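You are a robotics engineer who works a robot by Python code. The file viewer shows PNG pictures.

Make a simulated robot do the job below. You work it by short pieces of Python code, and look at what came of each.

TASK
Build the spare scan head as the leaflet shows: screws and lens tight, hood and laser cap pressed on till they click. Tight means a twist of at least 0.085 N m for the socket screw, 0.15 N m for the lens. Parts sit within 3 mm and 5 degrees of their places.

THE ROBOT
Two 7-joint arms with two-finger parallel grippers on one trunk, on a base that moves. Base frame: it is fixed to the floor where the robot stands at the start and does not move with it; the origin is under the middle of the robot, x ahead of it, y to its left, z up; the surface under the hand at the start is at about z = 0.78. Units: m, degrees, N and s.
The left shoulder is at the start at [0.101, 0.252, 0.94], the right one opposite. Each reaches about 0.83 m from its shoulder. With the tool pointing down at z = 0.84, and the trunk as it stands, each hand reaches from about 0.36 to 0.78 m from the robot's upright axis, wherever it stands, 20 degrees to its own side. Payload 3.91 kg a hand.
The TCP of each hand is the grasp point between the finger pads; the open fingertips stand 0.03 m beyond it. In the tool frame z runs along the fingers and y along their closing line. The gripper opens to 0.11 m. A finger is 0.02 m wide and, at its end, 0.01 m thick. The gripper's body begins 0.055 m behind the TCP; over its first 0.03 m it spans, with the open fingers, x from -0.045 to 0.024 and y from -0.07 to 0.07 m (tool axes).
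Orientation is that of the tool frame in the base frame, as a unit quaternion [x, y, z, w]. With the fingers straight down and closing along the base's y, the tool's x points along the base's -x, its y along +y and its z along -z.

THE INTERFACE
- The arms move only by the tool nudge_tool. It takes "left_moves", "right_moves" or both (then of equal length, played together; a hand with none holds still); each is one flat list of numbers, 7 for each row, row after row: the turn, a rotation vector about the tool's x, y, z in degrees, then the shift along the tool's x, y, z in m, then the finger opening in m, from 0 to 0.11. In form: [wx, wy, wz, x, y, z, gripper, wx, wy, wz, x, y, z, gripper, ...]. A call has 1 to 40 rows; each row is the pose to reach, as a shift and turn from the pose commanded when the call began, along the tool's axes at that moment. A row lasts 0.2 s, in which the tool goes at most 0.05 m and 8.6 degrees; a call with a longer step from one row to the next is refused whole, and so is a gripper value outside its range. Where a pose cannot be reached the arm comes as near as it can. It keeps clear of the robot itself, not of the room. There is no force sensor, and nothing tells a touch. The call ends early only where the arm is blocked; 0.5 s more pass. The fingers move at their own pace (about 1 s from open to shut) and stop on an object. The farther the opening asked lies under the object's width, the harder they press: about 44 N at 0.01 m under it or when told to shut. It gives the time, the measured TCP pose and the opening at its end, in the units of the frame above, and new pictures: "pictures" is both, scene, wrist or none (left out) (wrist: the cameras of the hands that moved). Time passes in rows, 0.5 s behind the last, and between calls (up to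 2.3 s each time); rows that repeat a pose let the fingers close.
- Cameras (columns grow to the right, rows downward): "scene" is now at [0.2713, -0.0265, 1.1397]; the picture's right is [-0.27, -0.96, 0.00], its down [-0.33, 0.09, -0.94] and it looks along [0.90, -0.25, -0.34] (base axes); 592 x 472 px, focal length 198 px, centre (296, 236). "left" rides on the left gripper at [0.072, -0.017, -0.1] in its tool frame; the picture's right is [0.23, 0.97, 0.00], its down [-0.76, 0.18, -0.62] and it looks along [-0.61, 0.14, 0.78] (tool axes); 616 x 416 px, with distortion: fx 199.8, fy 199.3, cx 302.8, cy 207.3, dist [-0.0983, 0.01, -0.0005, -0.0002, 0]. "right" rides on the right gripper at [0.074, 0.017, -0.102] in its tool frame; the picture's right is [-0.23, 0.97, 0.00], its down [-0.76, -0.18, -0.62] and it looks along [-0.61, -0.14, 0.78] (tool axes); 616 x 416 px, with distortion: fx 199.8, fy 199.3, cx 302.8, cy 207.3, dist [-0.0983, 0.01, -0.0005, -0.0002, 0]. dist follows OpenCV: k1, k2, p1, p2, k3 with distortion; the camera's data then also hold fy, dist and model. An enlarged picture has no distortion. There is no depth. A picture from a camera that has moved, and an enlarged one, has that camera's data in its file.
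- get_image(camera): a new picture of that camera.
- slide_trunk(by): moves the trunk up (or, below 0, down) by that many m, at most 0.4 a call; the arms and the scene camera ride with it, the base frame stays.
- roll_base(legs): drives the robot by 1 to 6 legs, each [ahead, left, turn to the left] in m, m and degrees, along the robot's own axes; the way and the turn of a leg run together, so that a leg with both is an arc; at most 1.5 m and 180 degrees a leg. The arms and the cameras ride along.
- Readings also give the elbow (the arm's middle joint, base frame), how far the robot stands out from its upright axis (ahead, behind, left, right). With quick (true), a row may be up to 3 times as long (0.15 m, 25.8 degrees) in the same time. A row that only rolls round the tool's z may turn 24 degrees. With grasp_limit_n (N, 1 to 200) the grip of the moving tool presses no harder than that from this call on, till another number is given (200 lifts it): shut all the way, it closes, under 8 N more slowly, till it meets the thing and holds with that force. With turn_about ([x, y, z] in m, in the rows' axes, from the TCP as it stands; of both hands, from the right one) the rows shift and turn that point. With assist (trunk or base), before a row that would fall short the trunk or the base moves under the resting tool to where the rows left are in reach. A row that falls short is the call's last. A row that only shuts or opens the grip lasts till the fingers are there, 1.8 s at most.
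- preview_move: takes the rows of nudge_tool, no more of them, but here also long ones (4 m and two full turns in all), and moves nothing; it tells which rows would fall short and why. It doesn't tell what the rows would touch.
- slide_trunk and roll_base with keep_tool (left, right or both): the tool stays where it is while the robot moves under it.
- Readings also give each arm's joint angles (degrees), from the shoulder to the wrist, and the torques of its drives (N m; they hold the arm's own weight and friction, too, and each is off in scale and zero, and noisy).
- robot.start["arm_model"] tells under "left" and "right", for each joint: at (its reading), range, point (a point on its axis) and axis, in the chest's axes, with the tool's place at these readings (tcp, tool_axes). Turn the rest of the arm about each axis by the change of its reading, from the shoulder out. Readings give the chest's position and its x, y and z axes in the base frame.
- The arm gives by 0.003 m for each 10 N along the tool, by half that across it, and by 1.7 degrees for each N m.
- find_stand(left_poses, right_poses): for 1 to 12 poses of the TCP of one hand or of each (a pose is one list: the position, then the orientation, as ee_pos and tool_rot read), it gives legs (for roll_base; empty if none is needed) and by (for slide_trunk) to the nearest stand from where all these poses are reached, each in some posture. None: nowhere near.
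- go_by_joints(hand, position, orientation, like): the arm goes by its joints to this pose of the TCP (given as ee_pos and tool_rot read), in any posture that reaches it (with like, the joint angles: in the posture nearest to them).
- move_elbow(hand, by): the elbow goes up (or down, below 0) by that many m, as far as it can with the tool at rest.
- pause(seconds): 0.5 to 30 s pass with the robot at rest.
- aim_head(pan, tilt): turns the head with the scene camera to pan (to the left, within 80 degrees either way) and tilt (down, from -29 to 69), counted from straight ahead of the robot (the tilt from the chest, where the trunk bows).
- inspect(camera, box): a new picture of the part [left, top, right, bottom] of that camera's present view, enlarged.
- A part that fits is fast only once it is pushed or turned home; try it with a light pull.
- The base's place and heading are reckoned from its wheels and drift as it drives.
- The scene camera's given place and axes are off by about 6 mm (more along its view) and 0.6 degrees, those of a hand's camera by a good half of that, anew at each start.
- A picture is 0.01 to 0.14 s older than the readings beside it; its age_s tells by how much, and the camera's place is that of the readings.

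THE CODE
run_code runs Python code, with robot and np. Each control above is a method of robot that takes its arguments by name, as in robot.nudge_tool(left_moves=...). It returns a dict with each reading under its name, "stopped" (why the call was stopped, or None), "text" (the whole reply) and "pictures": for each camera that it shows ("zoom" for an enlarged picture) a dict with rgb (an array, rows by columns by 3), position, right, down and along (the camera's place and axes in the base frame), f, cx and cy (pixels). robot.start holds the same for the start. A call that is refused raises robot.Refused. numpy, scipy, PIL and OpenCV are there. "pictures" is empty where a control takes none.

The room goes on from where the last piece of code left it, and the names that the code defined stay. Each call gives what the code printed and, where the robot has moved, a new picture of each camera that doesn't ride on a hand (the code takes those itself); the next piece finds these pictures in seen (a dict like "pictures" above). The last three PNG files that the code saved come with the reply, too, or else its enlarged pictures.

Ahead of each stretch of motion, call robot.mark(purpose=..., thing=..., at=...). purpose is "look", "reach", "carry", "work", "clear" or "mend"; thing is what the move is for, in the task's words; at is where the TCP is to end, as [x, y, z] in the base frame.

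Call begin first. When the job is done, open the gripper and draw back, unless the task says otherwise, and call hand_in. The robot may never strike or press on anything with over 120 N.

Request:
begin()

```text
The code runs in /workdir/runs/start0.
clock: 0.0
left_ee_pos: [0.4326, -0.0112, 1.1198]
left_tool_rot: [-0.002, 1.0, 0.0, 0.0]
left_grip_width: 0.1104
left_joint angles: [169.6, 4.4, -77.7, 69.2, -53.9, 115.2, -102.2]
left_joint torques: [14.74, 5.37, 7.91, -2.29, 0.24, 0.16, -0.17]
left_elbow: [0.3492, 0.2486, 1.1624]
right_ee_pos: [0.3436, -0.4186, 1.1101]
right_tool_rot: [0.001, 1.0, 0.0, 0.001]
right_grip_width: 0.1098
right_joint angles: [49.2, 126.3, 26.5, 98.1, 135.8, -115.2, 24.5]
right_joint torques: [3.93, 9.24, 4.83, -3.95, 0.03, 0.14, 0.07]
right_elbow: [0.0911, -0.5106, 1.1489]
trunk travel left (down, up): [-0.2, 0.314]
robot x, y, heading: [-0.0001, 0.0002, -0.1]
stands out: [0.477, 0.324, 0.321, 0.591]
chest position: [0.086, -0.0001, 0.9522]
chest axes: [[0.7774, 0.0, -0.629], [0.0, 1.0, 0.0], [0.629, 0.0, 0.7774]]
head pan, tilt: [-15.6, 20.1]
at 0 s; pictures: scene
```

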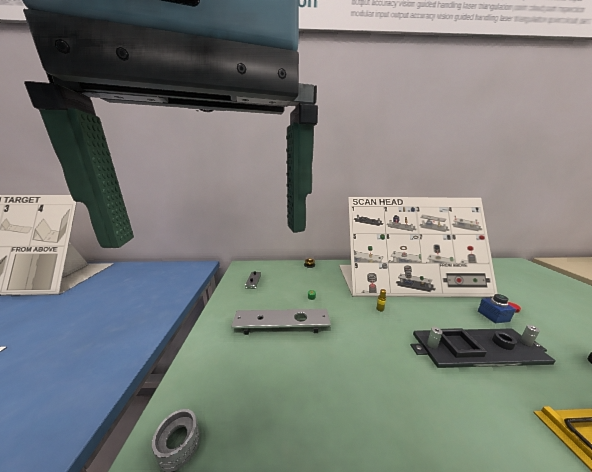

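```python
print(robot.start.keys())
print(robot.start['text'] if 'text' in robot.start else '')
print(robot.start['arm_model'])
r=robot.inspect(camera='scene', box=[340,190,505,305])
print(r['text'])
print({k:v for k,v in r['pictures']['zoom'].items() if k!='rgb'}, r['pictures']['zoom']['rgb'].shape)
```

```text
dict_keys(['stopped', 'text', 'clock', 'left_ee_pos', 'left_tool_rot', 'left_grip_width', 'left_joint angles', 'left_joint torques', 'left_elbow', 'right_ee_pos', 'right_tool_rot', 'right_grip_width', 'right_joint angles', 'right_joint torques', 'right_elbow', 'trunk travel left (down, up)', 'robot x, y, heading', 'stands out', 'chest position', 'chest axes', 'head pan, tilt', 'pictures', 'arm_model'])
clock: 0.0
left_ee_pos: [0.4326, -0.0112, 1.1198]
left_tool_rot: [-0.002, 1.0, 0.0, 0.0]
left_grip_width: 0.1104
left_joint angles: [169.6, 4.4, -77.7, 69.2, -53.9, 115.2, -102.2]
left_joint torques: [14.74, 5.37, 7.91, -2.29, 0.24, 0.16, -0.17]
left_elbow: [0.3492, 0.2486, 1.1624]
right_ee_pos: [0.3436, -0.4186, 1.1101]
right_tool_rot: [0.001, 1.0, 0.0, 0.001]
right_grip_width: 0.1098
right_joint angles: [49.2, 126.3, 26.5, 98.1, 135.8, -115.2, 24.5]
right_joint torques: [3.93, 9.24, 4.83, -3.95, 0.03, 0.14, 0.07]
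right_elbow: [0.0911, -0.5106, 1.1489]
trunk travel left (down, up): [-0.2, 0.314]
robot x, y, heading: [-0.0001, 0.0002, -0.1]
stands out: [0.477, 0.324, 0.321, 0.591]
chest position: [0.086, -0.0001, 0.9522]
chest axes: [[0.7774, 0.0, -0.629], [0.0, 1.0, 0.0], [0.629, 0.0, 0.7774]]
head pan, tilt: [-15.6, 20.1]
{'left': {'at': [169.62, 4.44, -77.75, 69.25, -53.95, 115.16, -102.24], 'range': [[-66.0, 170.0], [-23.0, 147.0], [-147.0, 147.0], [2.0, 144.0], [-164.0, 164.0], [-115.0, 115.0], [-172.0, 172.0]], 'point': [[0.02, 0.182, 0.0], [0.02, 0.252, 0.0], [0.0379, 0.2597, 0.0979], [0.0739, 0.2486, 0.3297], [0.0694, 0.1742, 0.4006], [0.0446, -0.0104, 0.4952], [0.0792, -0.0104, 0.4525]], 'axis': [[0.0, -1.0, 0.0], [-0.9836, 0.0, 0.1802], [-0.1797, -0.0775, -0.9807], [0.9642, -0.2116, -0.1599], [0.1188, 0.8836, -0.4529], [0.7591, 0.2132, 0.615], [-0.6298, 0.0016, 0.7768]], 'slides': [False, False, False, False, False, False, False], 'tcp': [0.1642, -0.0107, 0.3476], 'tool_axes': [[-0.7768, -0.0013, -0.6298], [0.0001, 1.0, -0.0021], [0.6298, -0.0016, -0.7768]]}, 'right': {'at': [49.24, 126.28, 26.47, 98.08, 135.77, -115.16, 24.45], 'range': [[-66.0, 170.0], [-23.0, 147.0], [-147.0, 147.0], [2.0, 144.0], [-164.0, 164.0], [-115.0, 115.0], [-172.0, 172.0]], 'point': [[0.02, -0.182, 0.0], [0.02, -0.252, 0.0], [-0.0248, -0.3325, 0.0386], [-0.1198, -0.5124, 0.156], [-0.0952, -0.4984, 0.2548], [-0.0175, -0.4202, 0.4322], [0.0172, -0.4202, 0.3895]], 'axis': [[0.0, -1.0, 0.0], [-0.6529, 0.0, -0.7575], [-0.4482, -0.8061, 0.3863], [-0.8376, 0.5297, 0.1335], [0.3721, 0.3744, 0.8493], [0.3211, -0.9105, 0.2606], [0.63, -0.0001, -0.7766]], 'slides': [False, False, False, False, False, False, False], 'tcp': [0.1022, -0.4202, 0.2846], 'tool_axes': [[-0.7766, 0.0004, -0.63], [0.0004, 1.0, 0.0002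], [0.63, -0.0001, -0.7766]]}}
3.59 times; it has an f, cx and cy of its own
{'position': array([ 0.2713, -0.0265,  1.1397]), 'right': array([-0.2683, -0.9633,  0.    ]), 'down': array([-0.3303,  0.092 , -0.9394]), 'along': array([ 0.9049, -0.2521, -0.3429]), 'f': 711.8, 'cx': -157.9, 'cy': 194.7, 'age_s': 0.023} (472, 592, 3)
at 0 s; pictures: 002_zoom.png
```

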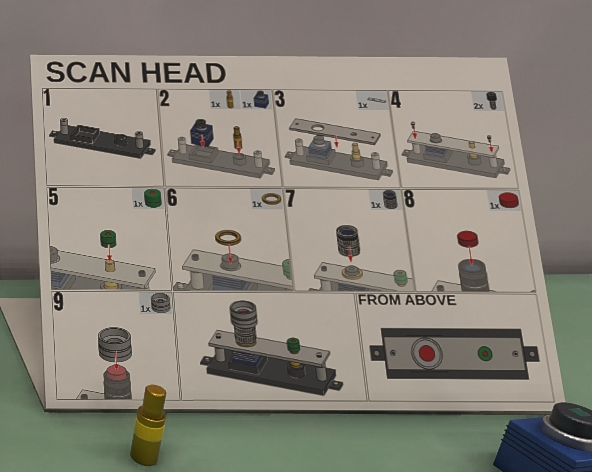

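```python
from PIL import Image
import cv2
def zoom(cam, box, name=None):
    r=robot.inspect(camera=cam, box=[int(round(b)) for b in box])
    p=r['pictures']['zoom']
    if name: Image.fromarray(p['rgb']).save(name)
    return p
def up(p,name,s=2):
    im=Image.fromarray(p['rgb']); im=im.resize((im.width*s,im.height*s),Image.LANCZOS); im.save(name)
p=zoom('scene',[348,208,428,268]); up(p,'a.png')
p=zoom('scene',[412,208,492,268]); up(p,'b.png')
p=zoom('scene',[348,240,438,305]); up(p,'c.png')
```

```text
at 0 s; pictures: a.png, b.png, c.png
```

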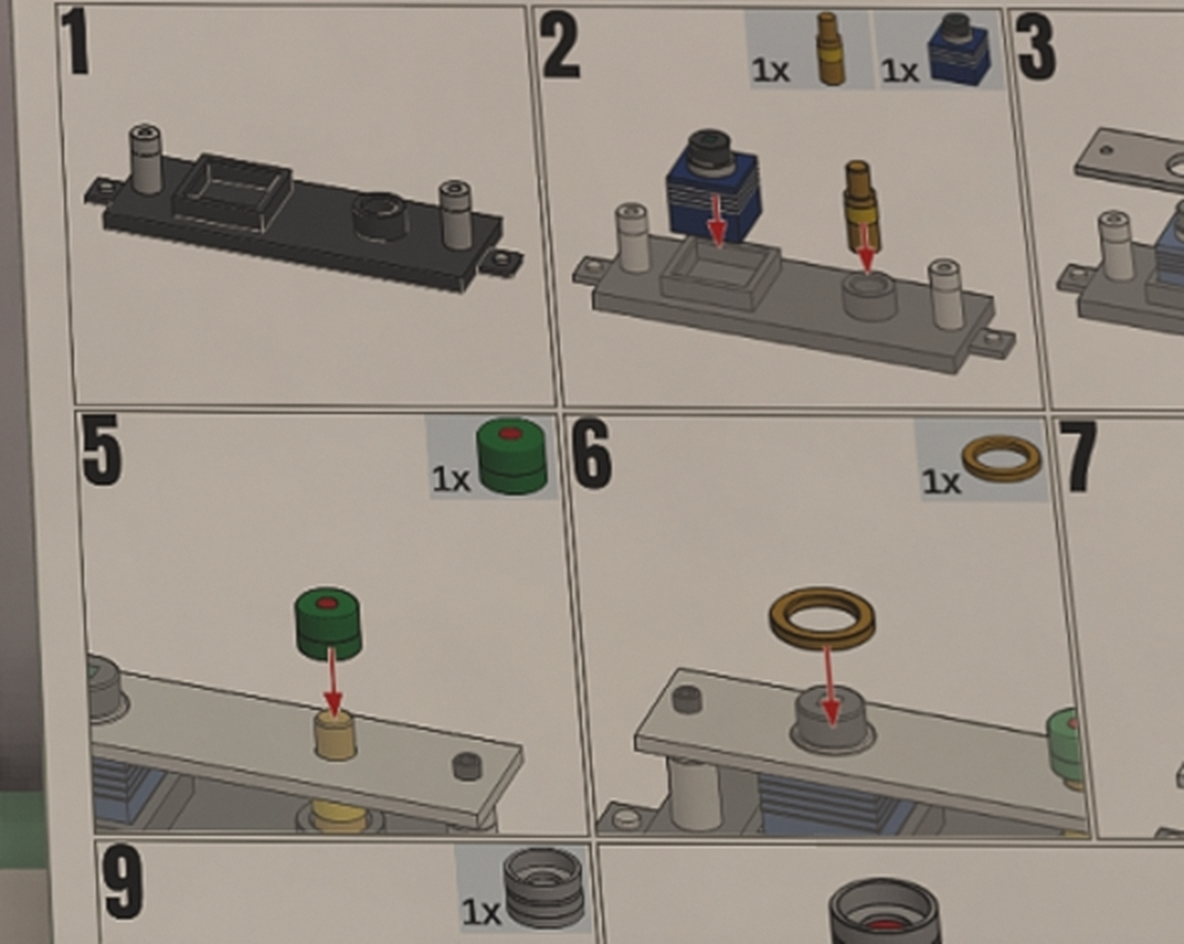

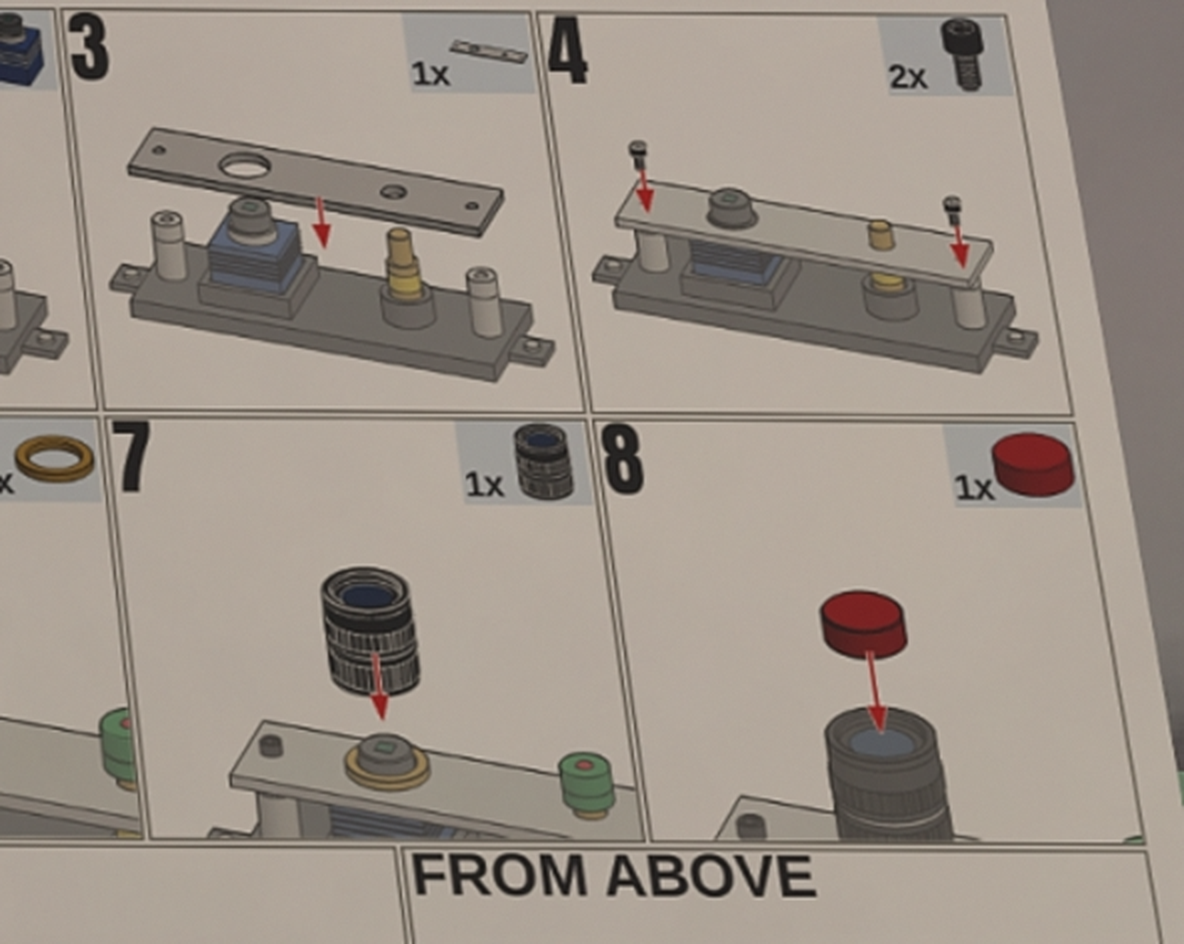

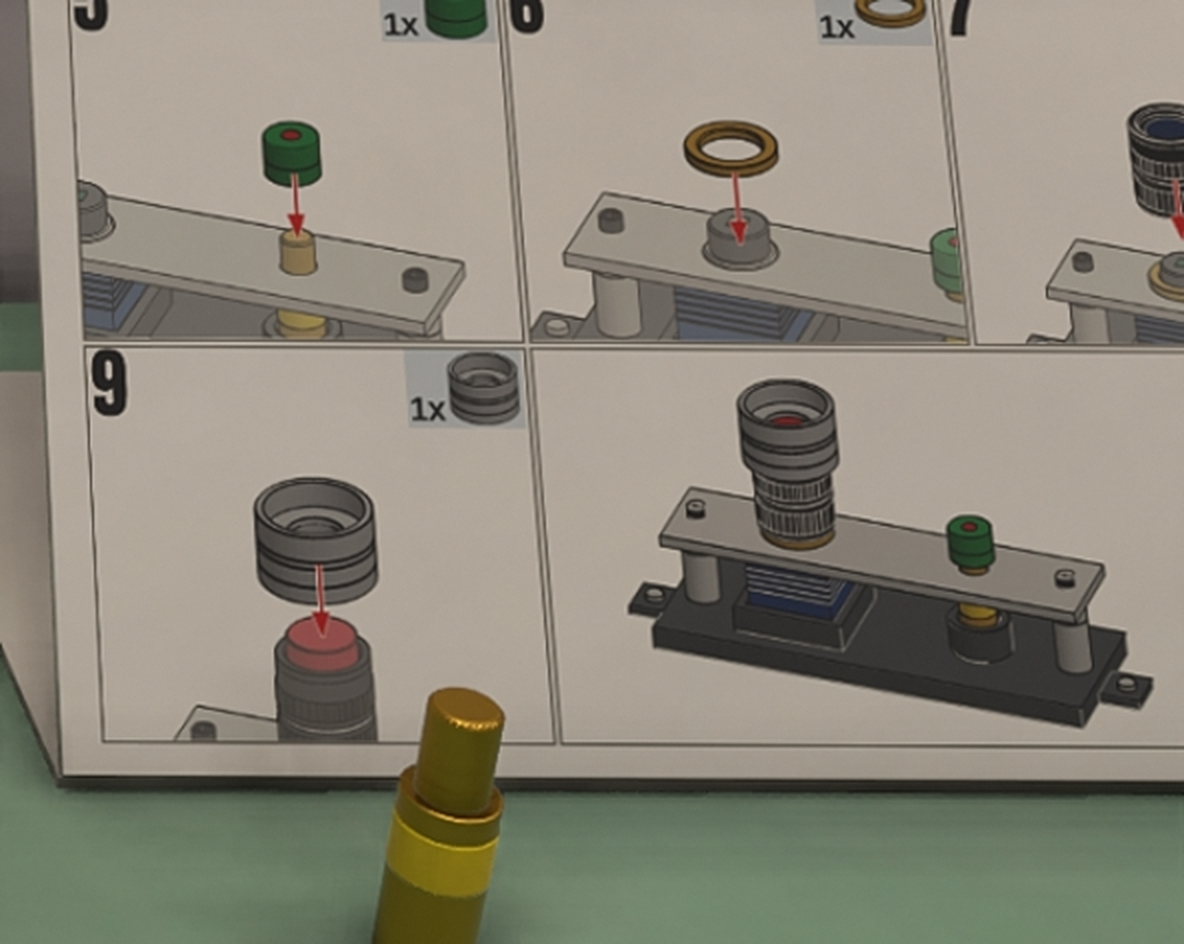

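```python
p=zoom('scene',[225,250,345,345]); up(p,'a.png')
p=zoom('scene',[400,280,592,400]); up(p,'b.png')
p=zoom('scene',[430,255,510,305]); up(p,'c.png')
```

```text
at 0 s; pictures: a.png, b.png, c.png
```

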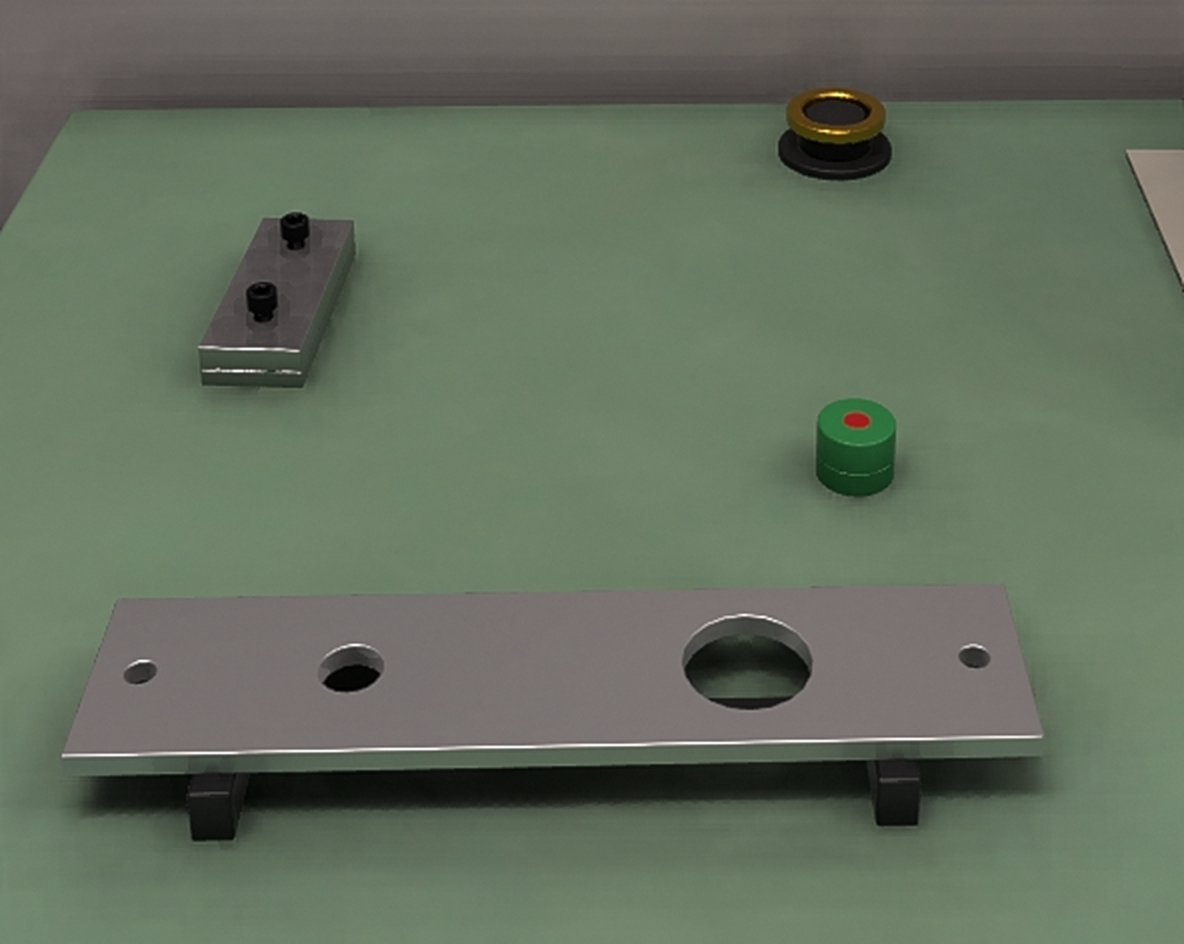

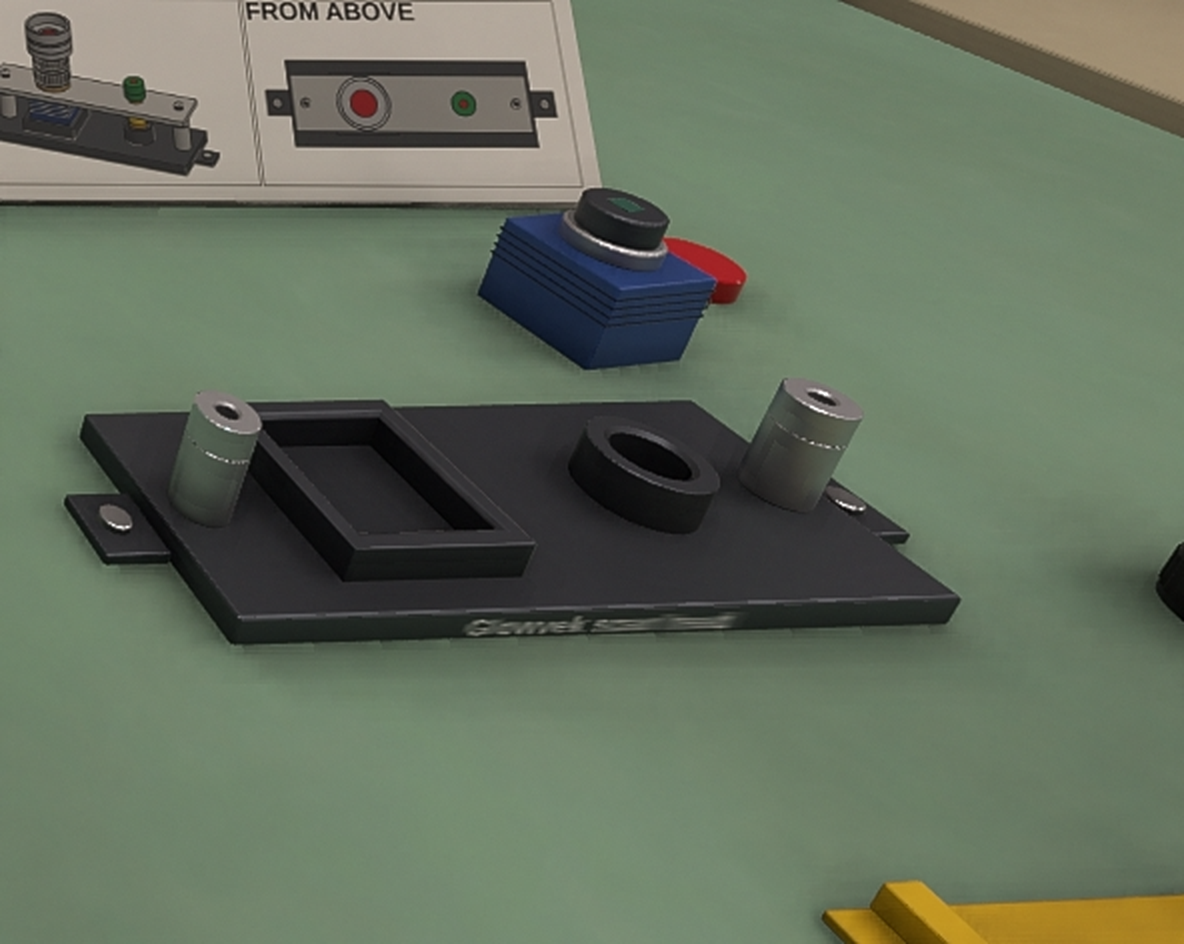

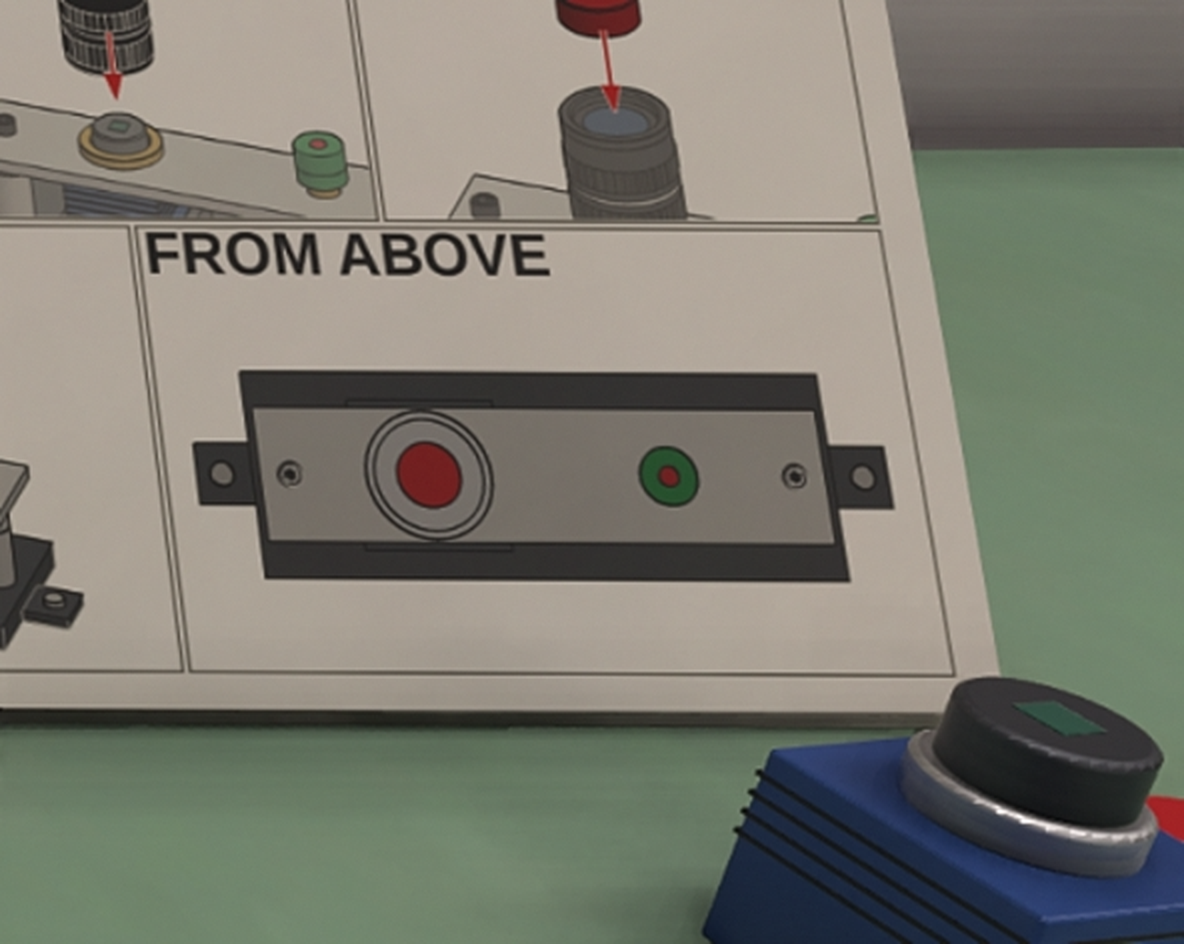

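```python
S0=robot.start['pictures']['scene']
L0=robot.get_image(camera='left')['pictures']['left']
R0=robot.get_image(camera='right')['pictures']['right']
print({k:v for k,v in L0.items() if k!='rgb'})
print({k:v for k,v in R0.items() if k!='rgb'})
up(L0,'a.png'); up(R0,'b.png')
robot.mark(purpose='look', thing='parts of the scan head', at=[0.3436,-0.4186,1.1101])
r=robot.aim_head(pan=-42,tilt=40)
print(r['text'])
S1=r['pictures']['scene']; up(S1,'c.png')
```

```text
{'position': array([ 0.3596, -0.028 ,  1.2202]), 'right': array([-0.2282,  0.9736, -0.0012]), 'down': array([0.7599, 0.179 , 0.6248]), 'along': array([ 0.6085,  0.1417, -0.7808]), 'f': 199.8, 'cx': 302.8, 'cy': 207.3, 'fy': 199.3, 'dist': array([-0.0983,  0.01  , -0.0005, -0.0002,  0.    ]), 'model': 'radial', 'age_s': 0.021}
{'position': array([ 0.2704, -0.4043,  1.2113]), 'right': array([ 0.2279,  0.9737, -0.0012]), 'down': array([ 0.7609, -0.1773,  0.6241]), 'along': array([ 0.6075, -0.1431, -0.7814]), 'f': 199.8, 'cx': 302.8, 'cy': 207.3, 'fy': 199.3, 'dist': array([-0.0983,  0.01  , -0.0005, -0.0002,  0.    ]), 'model': 'radial', 'age_s': 0.042}
clock: 1.0
left_ee_pos: [0.4326, -0.0112, 1.1198]
left_tool_rot: [-0.002, 1.0, 0.0, 0.0]
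left_grip_width: 0.1104
left_joint angles: [169.6, 4.4, -77.7, 69.2, -54.0, 115.2, -102.2]
left_joint torques: [14.91, 5.6, 8.11, -2.44, 0.23, 0.18, -0.18]
left_elbow: [0.3492, 0.2486, 1.1624]
right_ee_pos: [0.3436, -0.4186, 1.1101]
right_tool_rot: [0.001, 1.0, 0.0, 0.001]
right_grip_width: 0.1098
right_joint angles: [49.2, 126.3, 26.5, 98.1, 135.8, -115.2, 24.5]
right_joint torques: [3.79, 9.09, 4.94, -4.18, 0.02, 0.18, 0.1]
right_elbow: [0.0911, -0.5106, 1.1489]
trunk travel left (down, up): [-0.2, 0.314]
robot x, y, heading: [-0.0001, 0.0002, -0.1]
stands out: [0.477, 0.324, 0.321, 0.591]
chest position: [0.086, -0.0001, 0.9522]
chest axes: [[0.7774, 0.0, -0.629], [0.0, 1.0, 0.0], [0.629, 0.0, 0.7774]]
head pan, tilt: [-15.6, 20.1]
cut short: leg 1
at 1 s; pictures: scene, a.png, b.png, c.png
```

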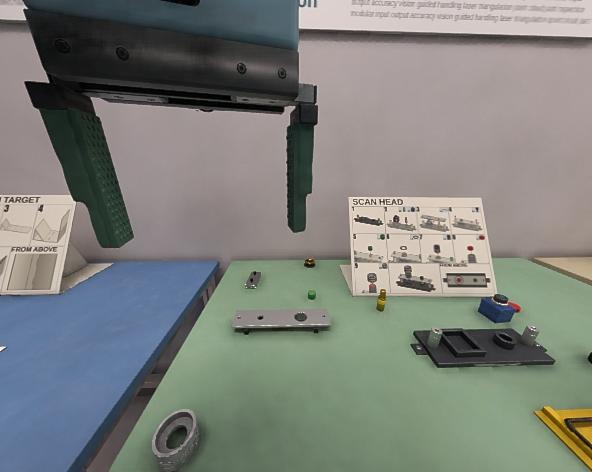

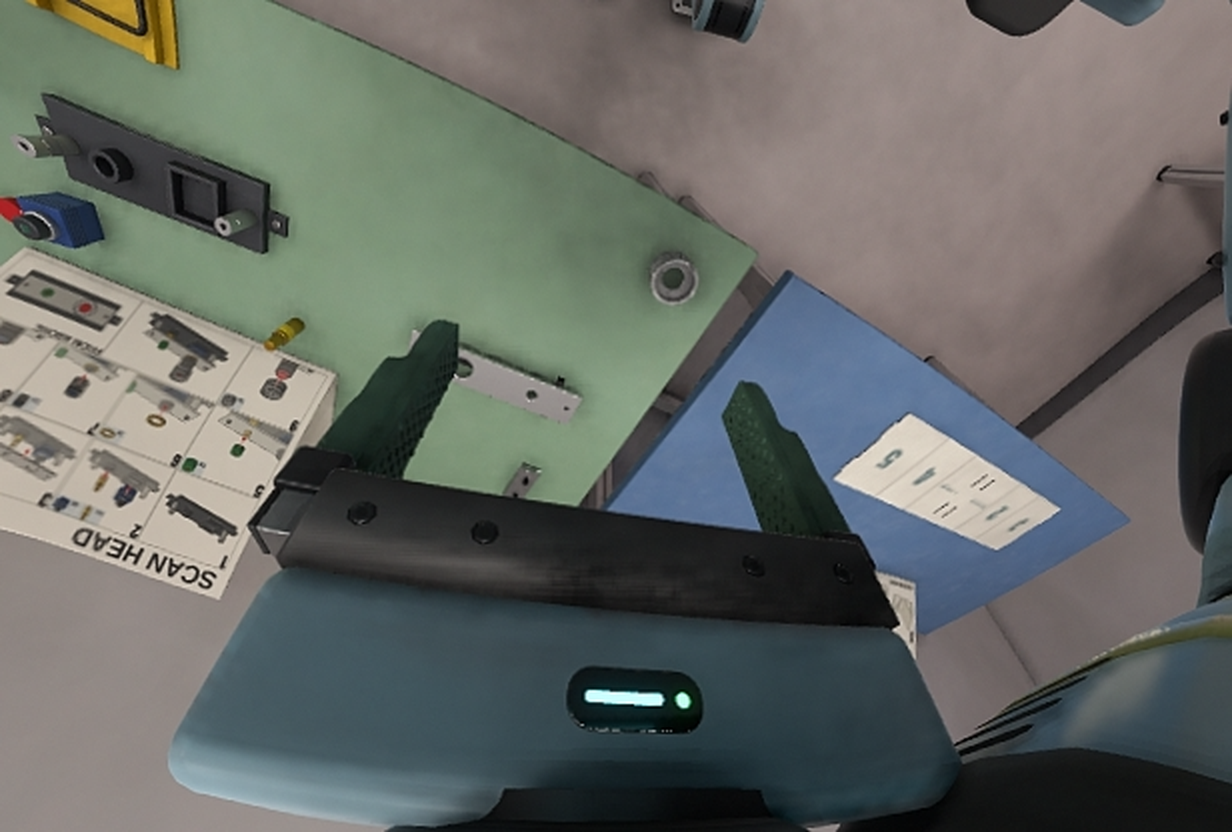

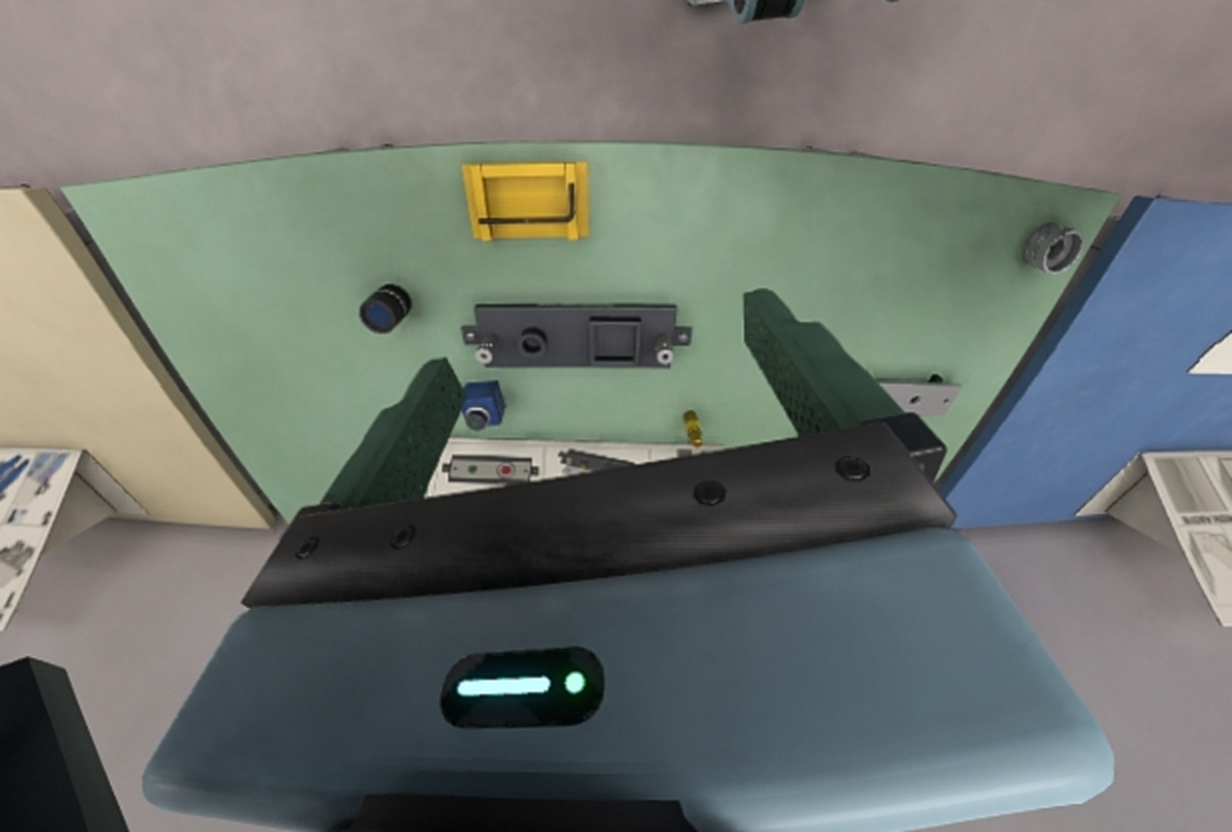

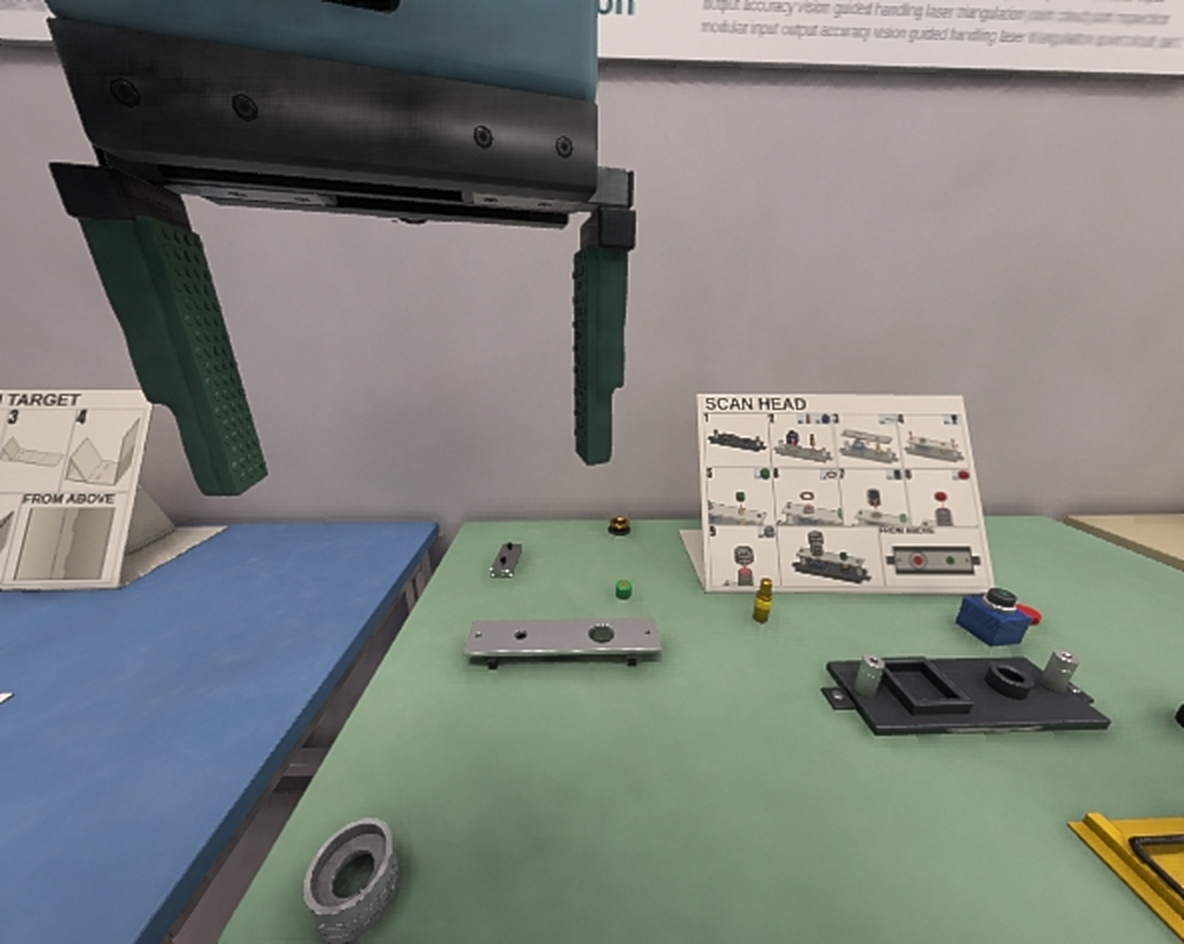

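```python
print(r['stopped'], r.keys())
p=zoom('right',[215,70,315,130]); up(p,'a.png')
print({k:v for k,v in p.items() if k!='rgb'},p['rgb'].shape)
p=zoom('right',[165,130,275,225]); up(p,'b.png')
p=zoom('right',[220,135,360,225]); up(p,'c.png')
```

```text
None dict_keys(['stopped', 'text', 'clock', 'left_ee_pos', 'left_tool_rot', 'left_grip_width', 'left_joint angles', 'left_joint torques', 'left_elbow', 'right_ee_pos', 'right_tool_rot', 'right_grip_width', 'right_joint angles', 'right_joint torques', 'right_elbow', 'trunk travel left (down, up)', 'robot x, y, heading', 'stands out', 'chest position', 'chest axes', 'head pan, tilt', 'cut short', 'pictures'])
{'position': array([ 0.2704, -0.4043,  1.2114]), 'right': array([ 0.2279,  0.9737, -0.0013]), 'down': array([ 0.7609, -0.1773,  0.6241]), 'along': array([ 0.6075, -0.1431, -0.7813]), 'f': 1148.9, 'cx': 541.8, 'cy': 859.3, 'age_s': 0.041} (417, 616, 3)
at 1 s; pictures: a.png, b.png, c.png
```

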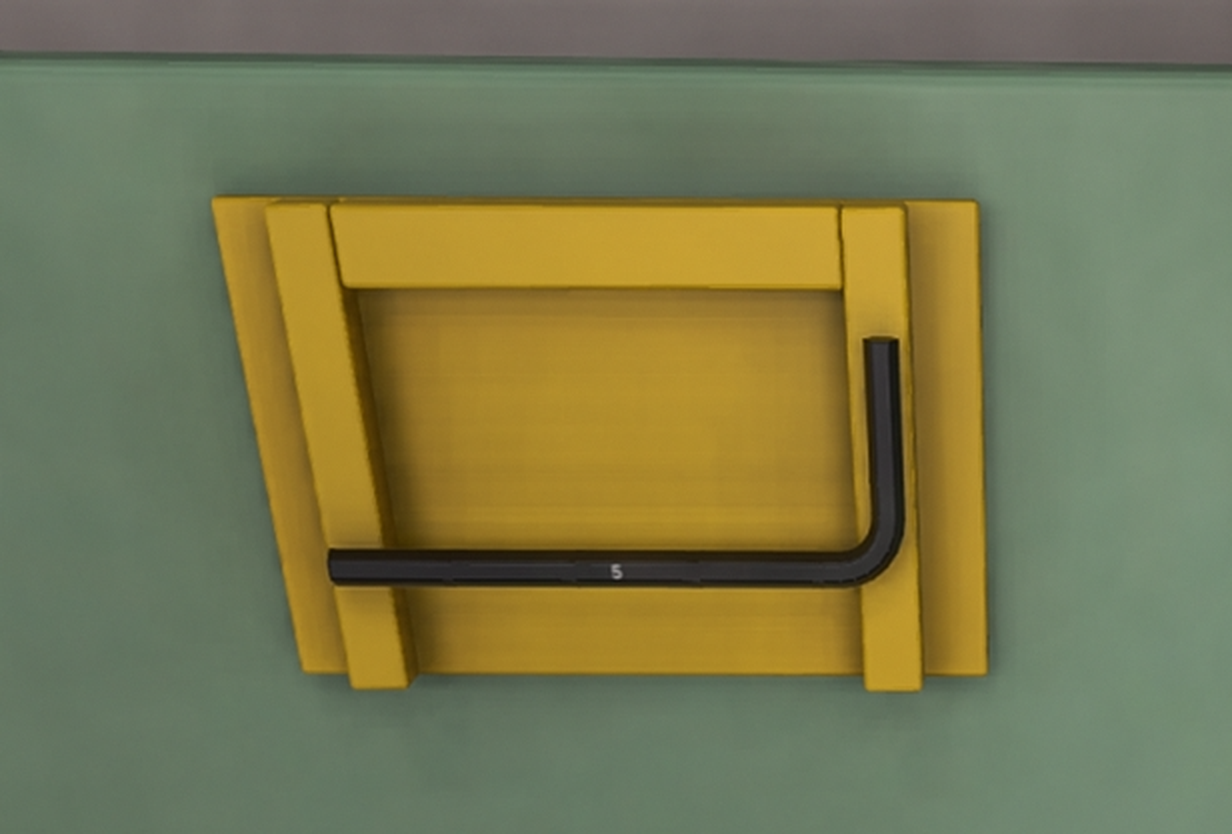

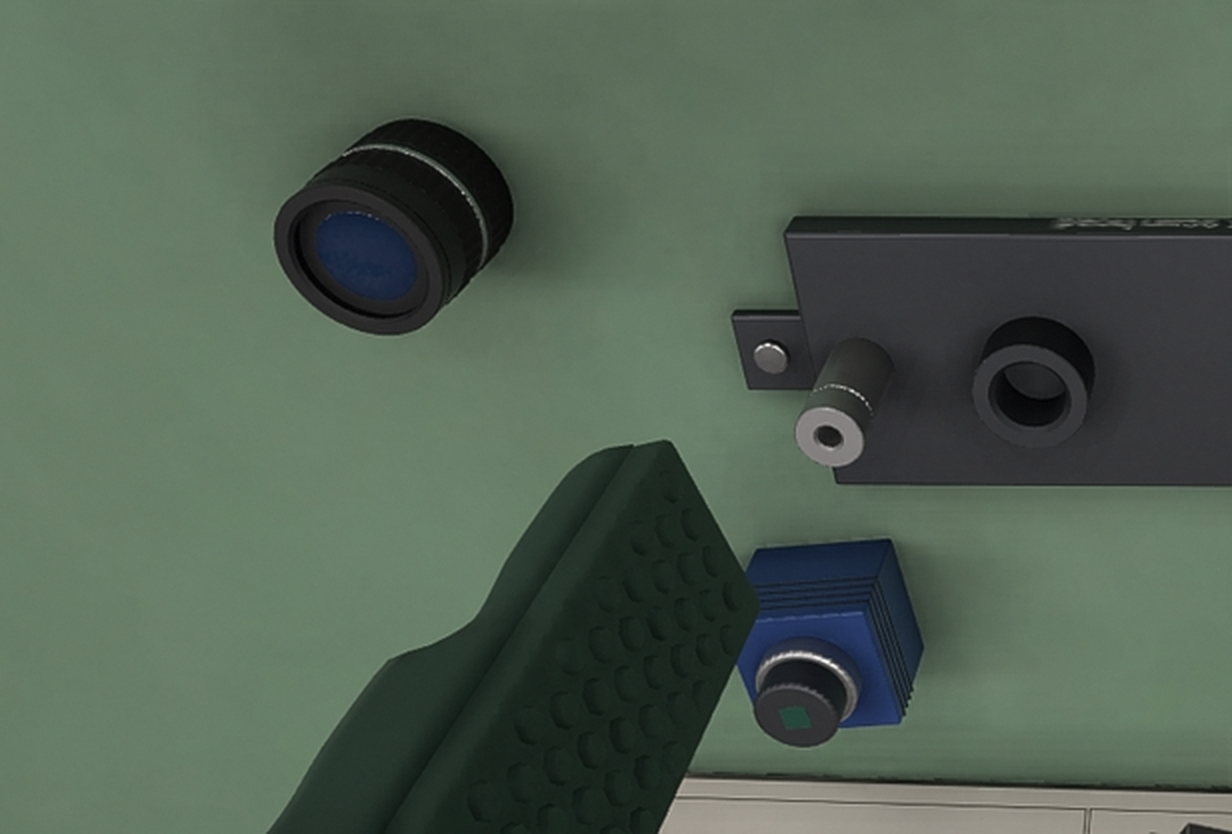

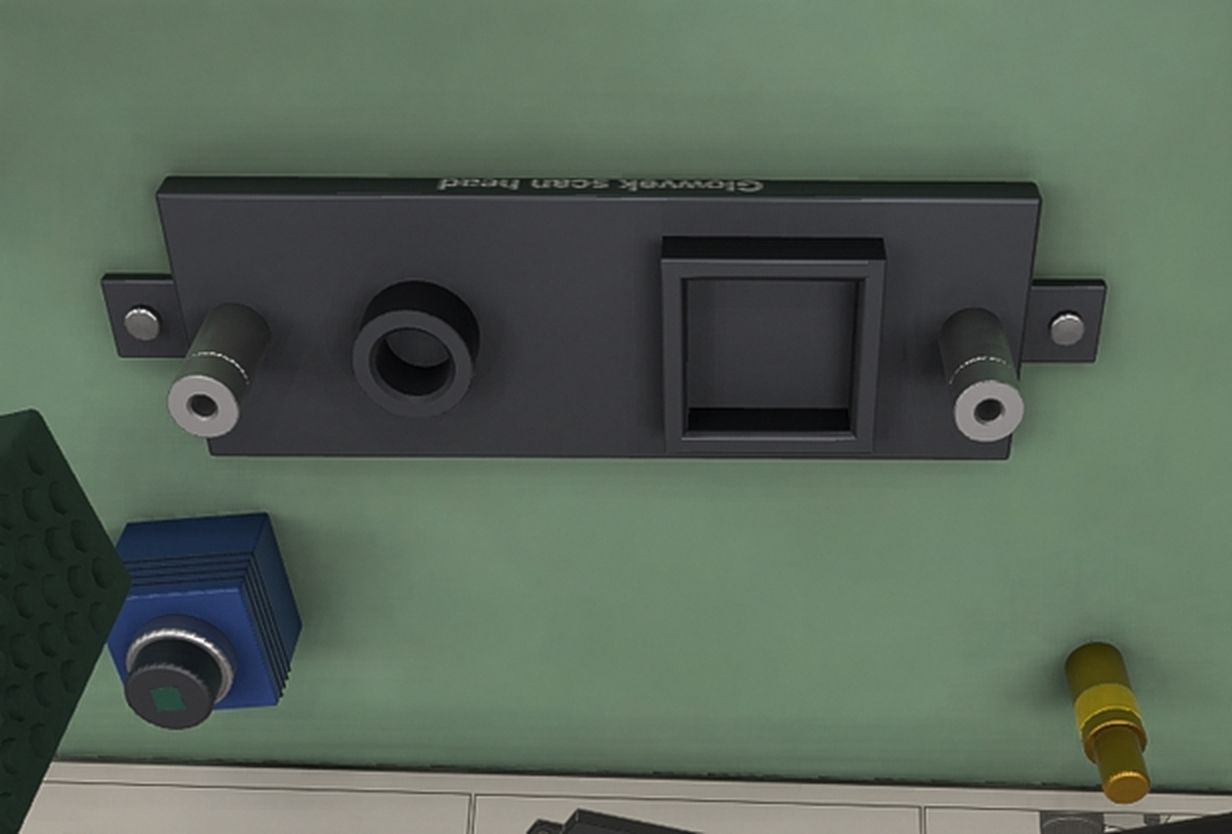

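```python
from scipy.spatial.transform import Rotation as Rot
from scipy.optimize import least_squares
from PIL import ImageDraw
np.set_printoptions(precision=4,suppress=True,linewidth=160)
PIC={}
def camR(p):
    M=np.array([p['right'],p['down'],p['along']],float)
    U,_,Vt=np.linalg.svd(M); return U@Vt
def ray(p,u,v):
    fy=p.get('fy',p['f'])
    if 'dist' in p and p['dist'] is not None:
        K=np.array([[p['f'],0,p['cx']],[0,fy,p['cy']],[0,0,1]])
        x,y=cv2.undistortPointsIter(np.array([[[u,v]]],float),K,np.array(p['dist'],float),None,None,(3,100,1e-9))[0,0]
    else:
        x=(u-p['cx'])/p['f']; y=(v-p['cy'])/fy
    d=camR(p).T@np.array([x,y,1.]); return np.array(p['position'],float), d/np.linalg.norm(d)
def onz(p,u,v,z):
    o,d=ray(p,u,v); return o+d*(z-o[2])/d[2]
def proj(p,X):
    X=np.atleast_2d(X); c=(X-np.array(p['position']))@camR(p).T
    x=c[:,0]/c[:,2]; y=c[:,1]/c[:,2]
    if 'dist' in p and p['dist'] is not None:
        k1,k2,p1,p2,k3=p['dist']; r2=x*x+y*y; s=1+k1*r2+k2*r2*r2+k3*r2**3
        x,y=x*s+2*p1*x*y+p2*(r2+2*x*x), y*s+p1*(r2+2*y*y)+2*p2*x*y
    return np.stack([p['f']*x+p['cx'],p.get('fy',p['f'])*y+p['cy']],1)
def tri(obs):
    A=np.zeros((3,3));b=np.zeros(3);rs=[]
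    for p,u,v in obs:
        o,d=ray(p,u,v); M=np.eye(3)-np.outer(d,d); A+=M;b+=M@o; rs.append((o,M))
    X=np.linalg.solve(A,b); return X,[round(float(np.linalg.norm(M@(X-o))),4) for o,M in rs]
def Z(cam,box,key,name=None,s=2):
    p=zoom(cam,box); PIC[key]=p
    if name: up(p,name,s)
    return p
def boxat(p,X,w):
    c=proj(p,X)[0]; H,W=p['rgb'].shape[:2]; h=w*H/W
    l=min(max(c[0]-w/2,0),W-w); t=min(max(c[1]-h/2,0),H-h)
    return [l,t,l+w,t+h]
Z('scene',[405,300,565,400],'s_base','a.png')
Z('right',[220,135,360,225],'r_base','b.png')
Z('left',[0,35,160,140],'l_base','c.png')
```

```text
at 1 s; pictures: a.png, b.png, c.png
```

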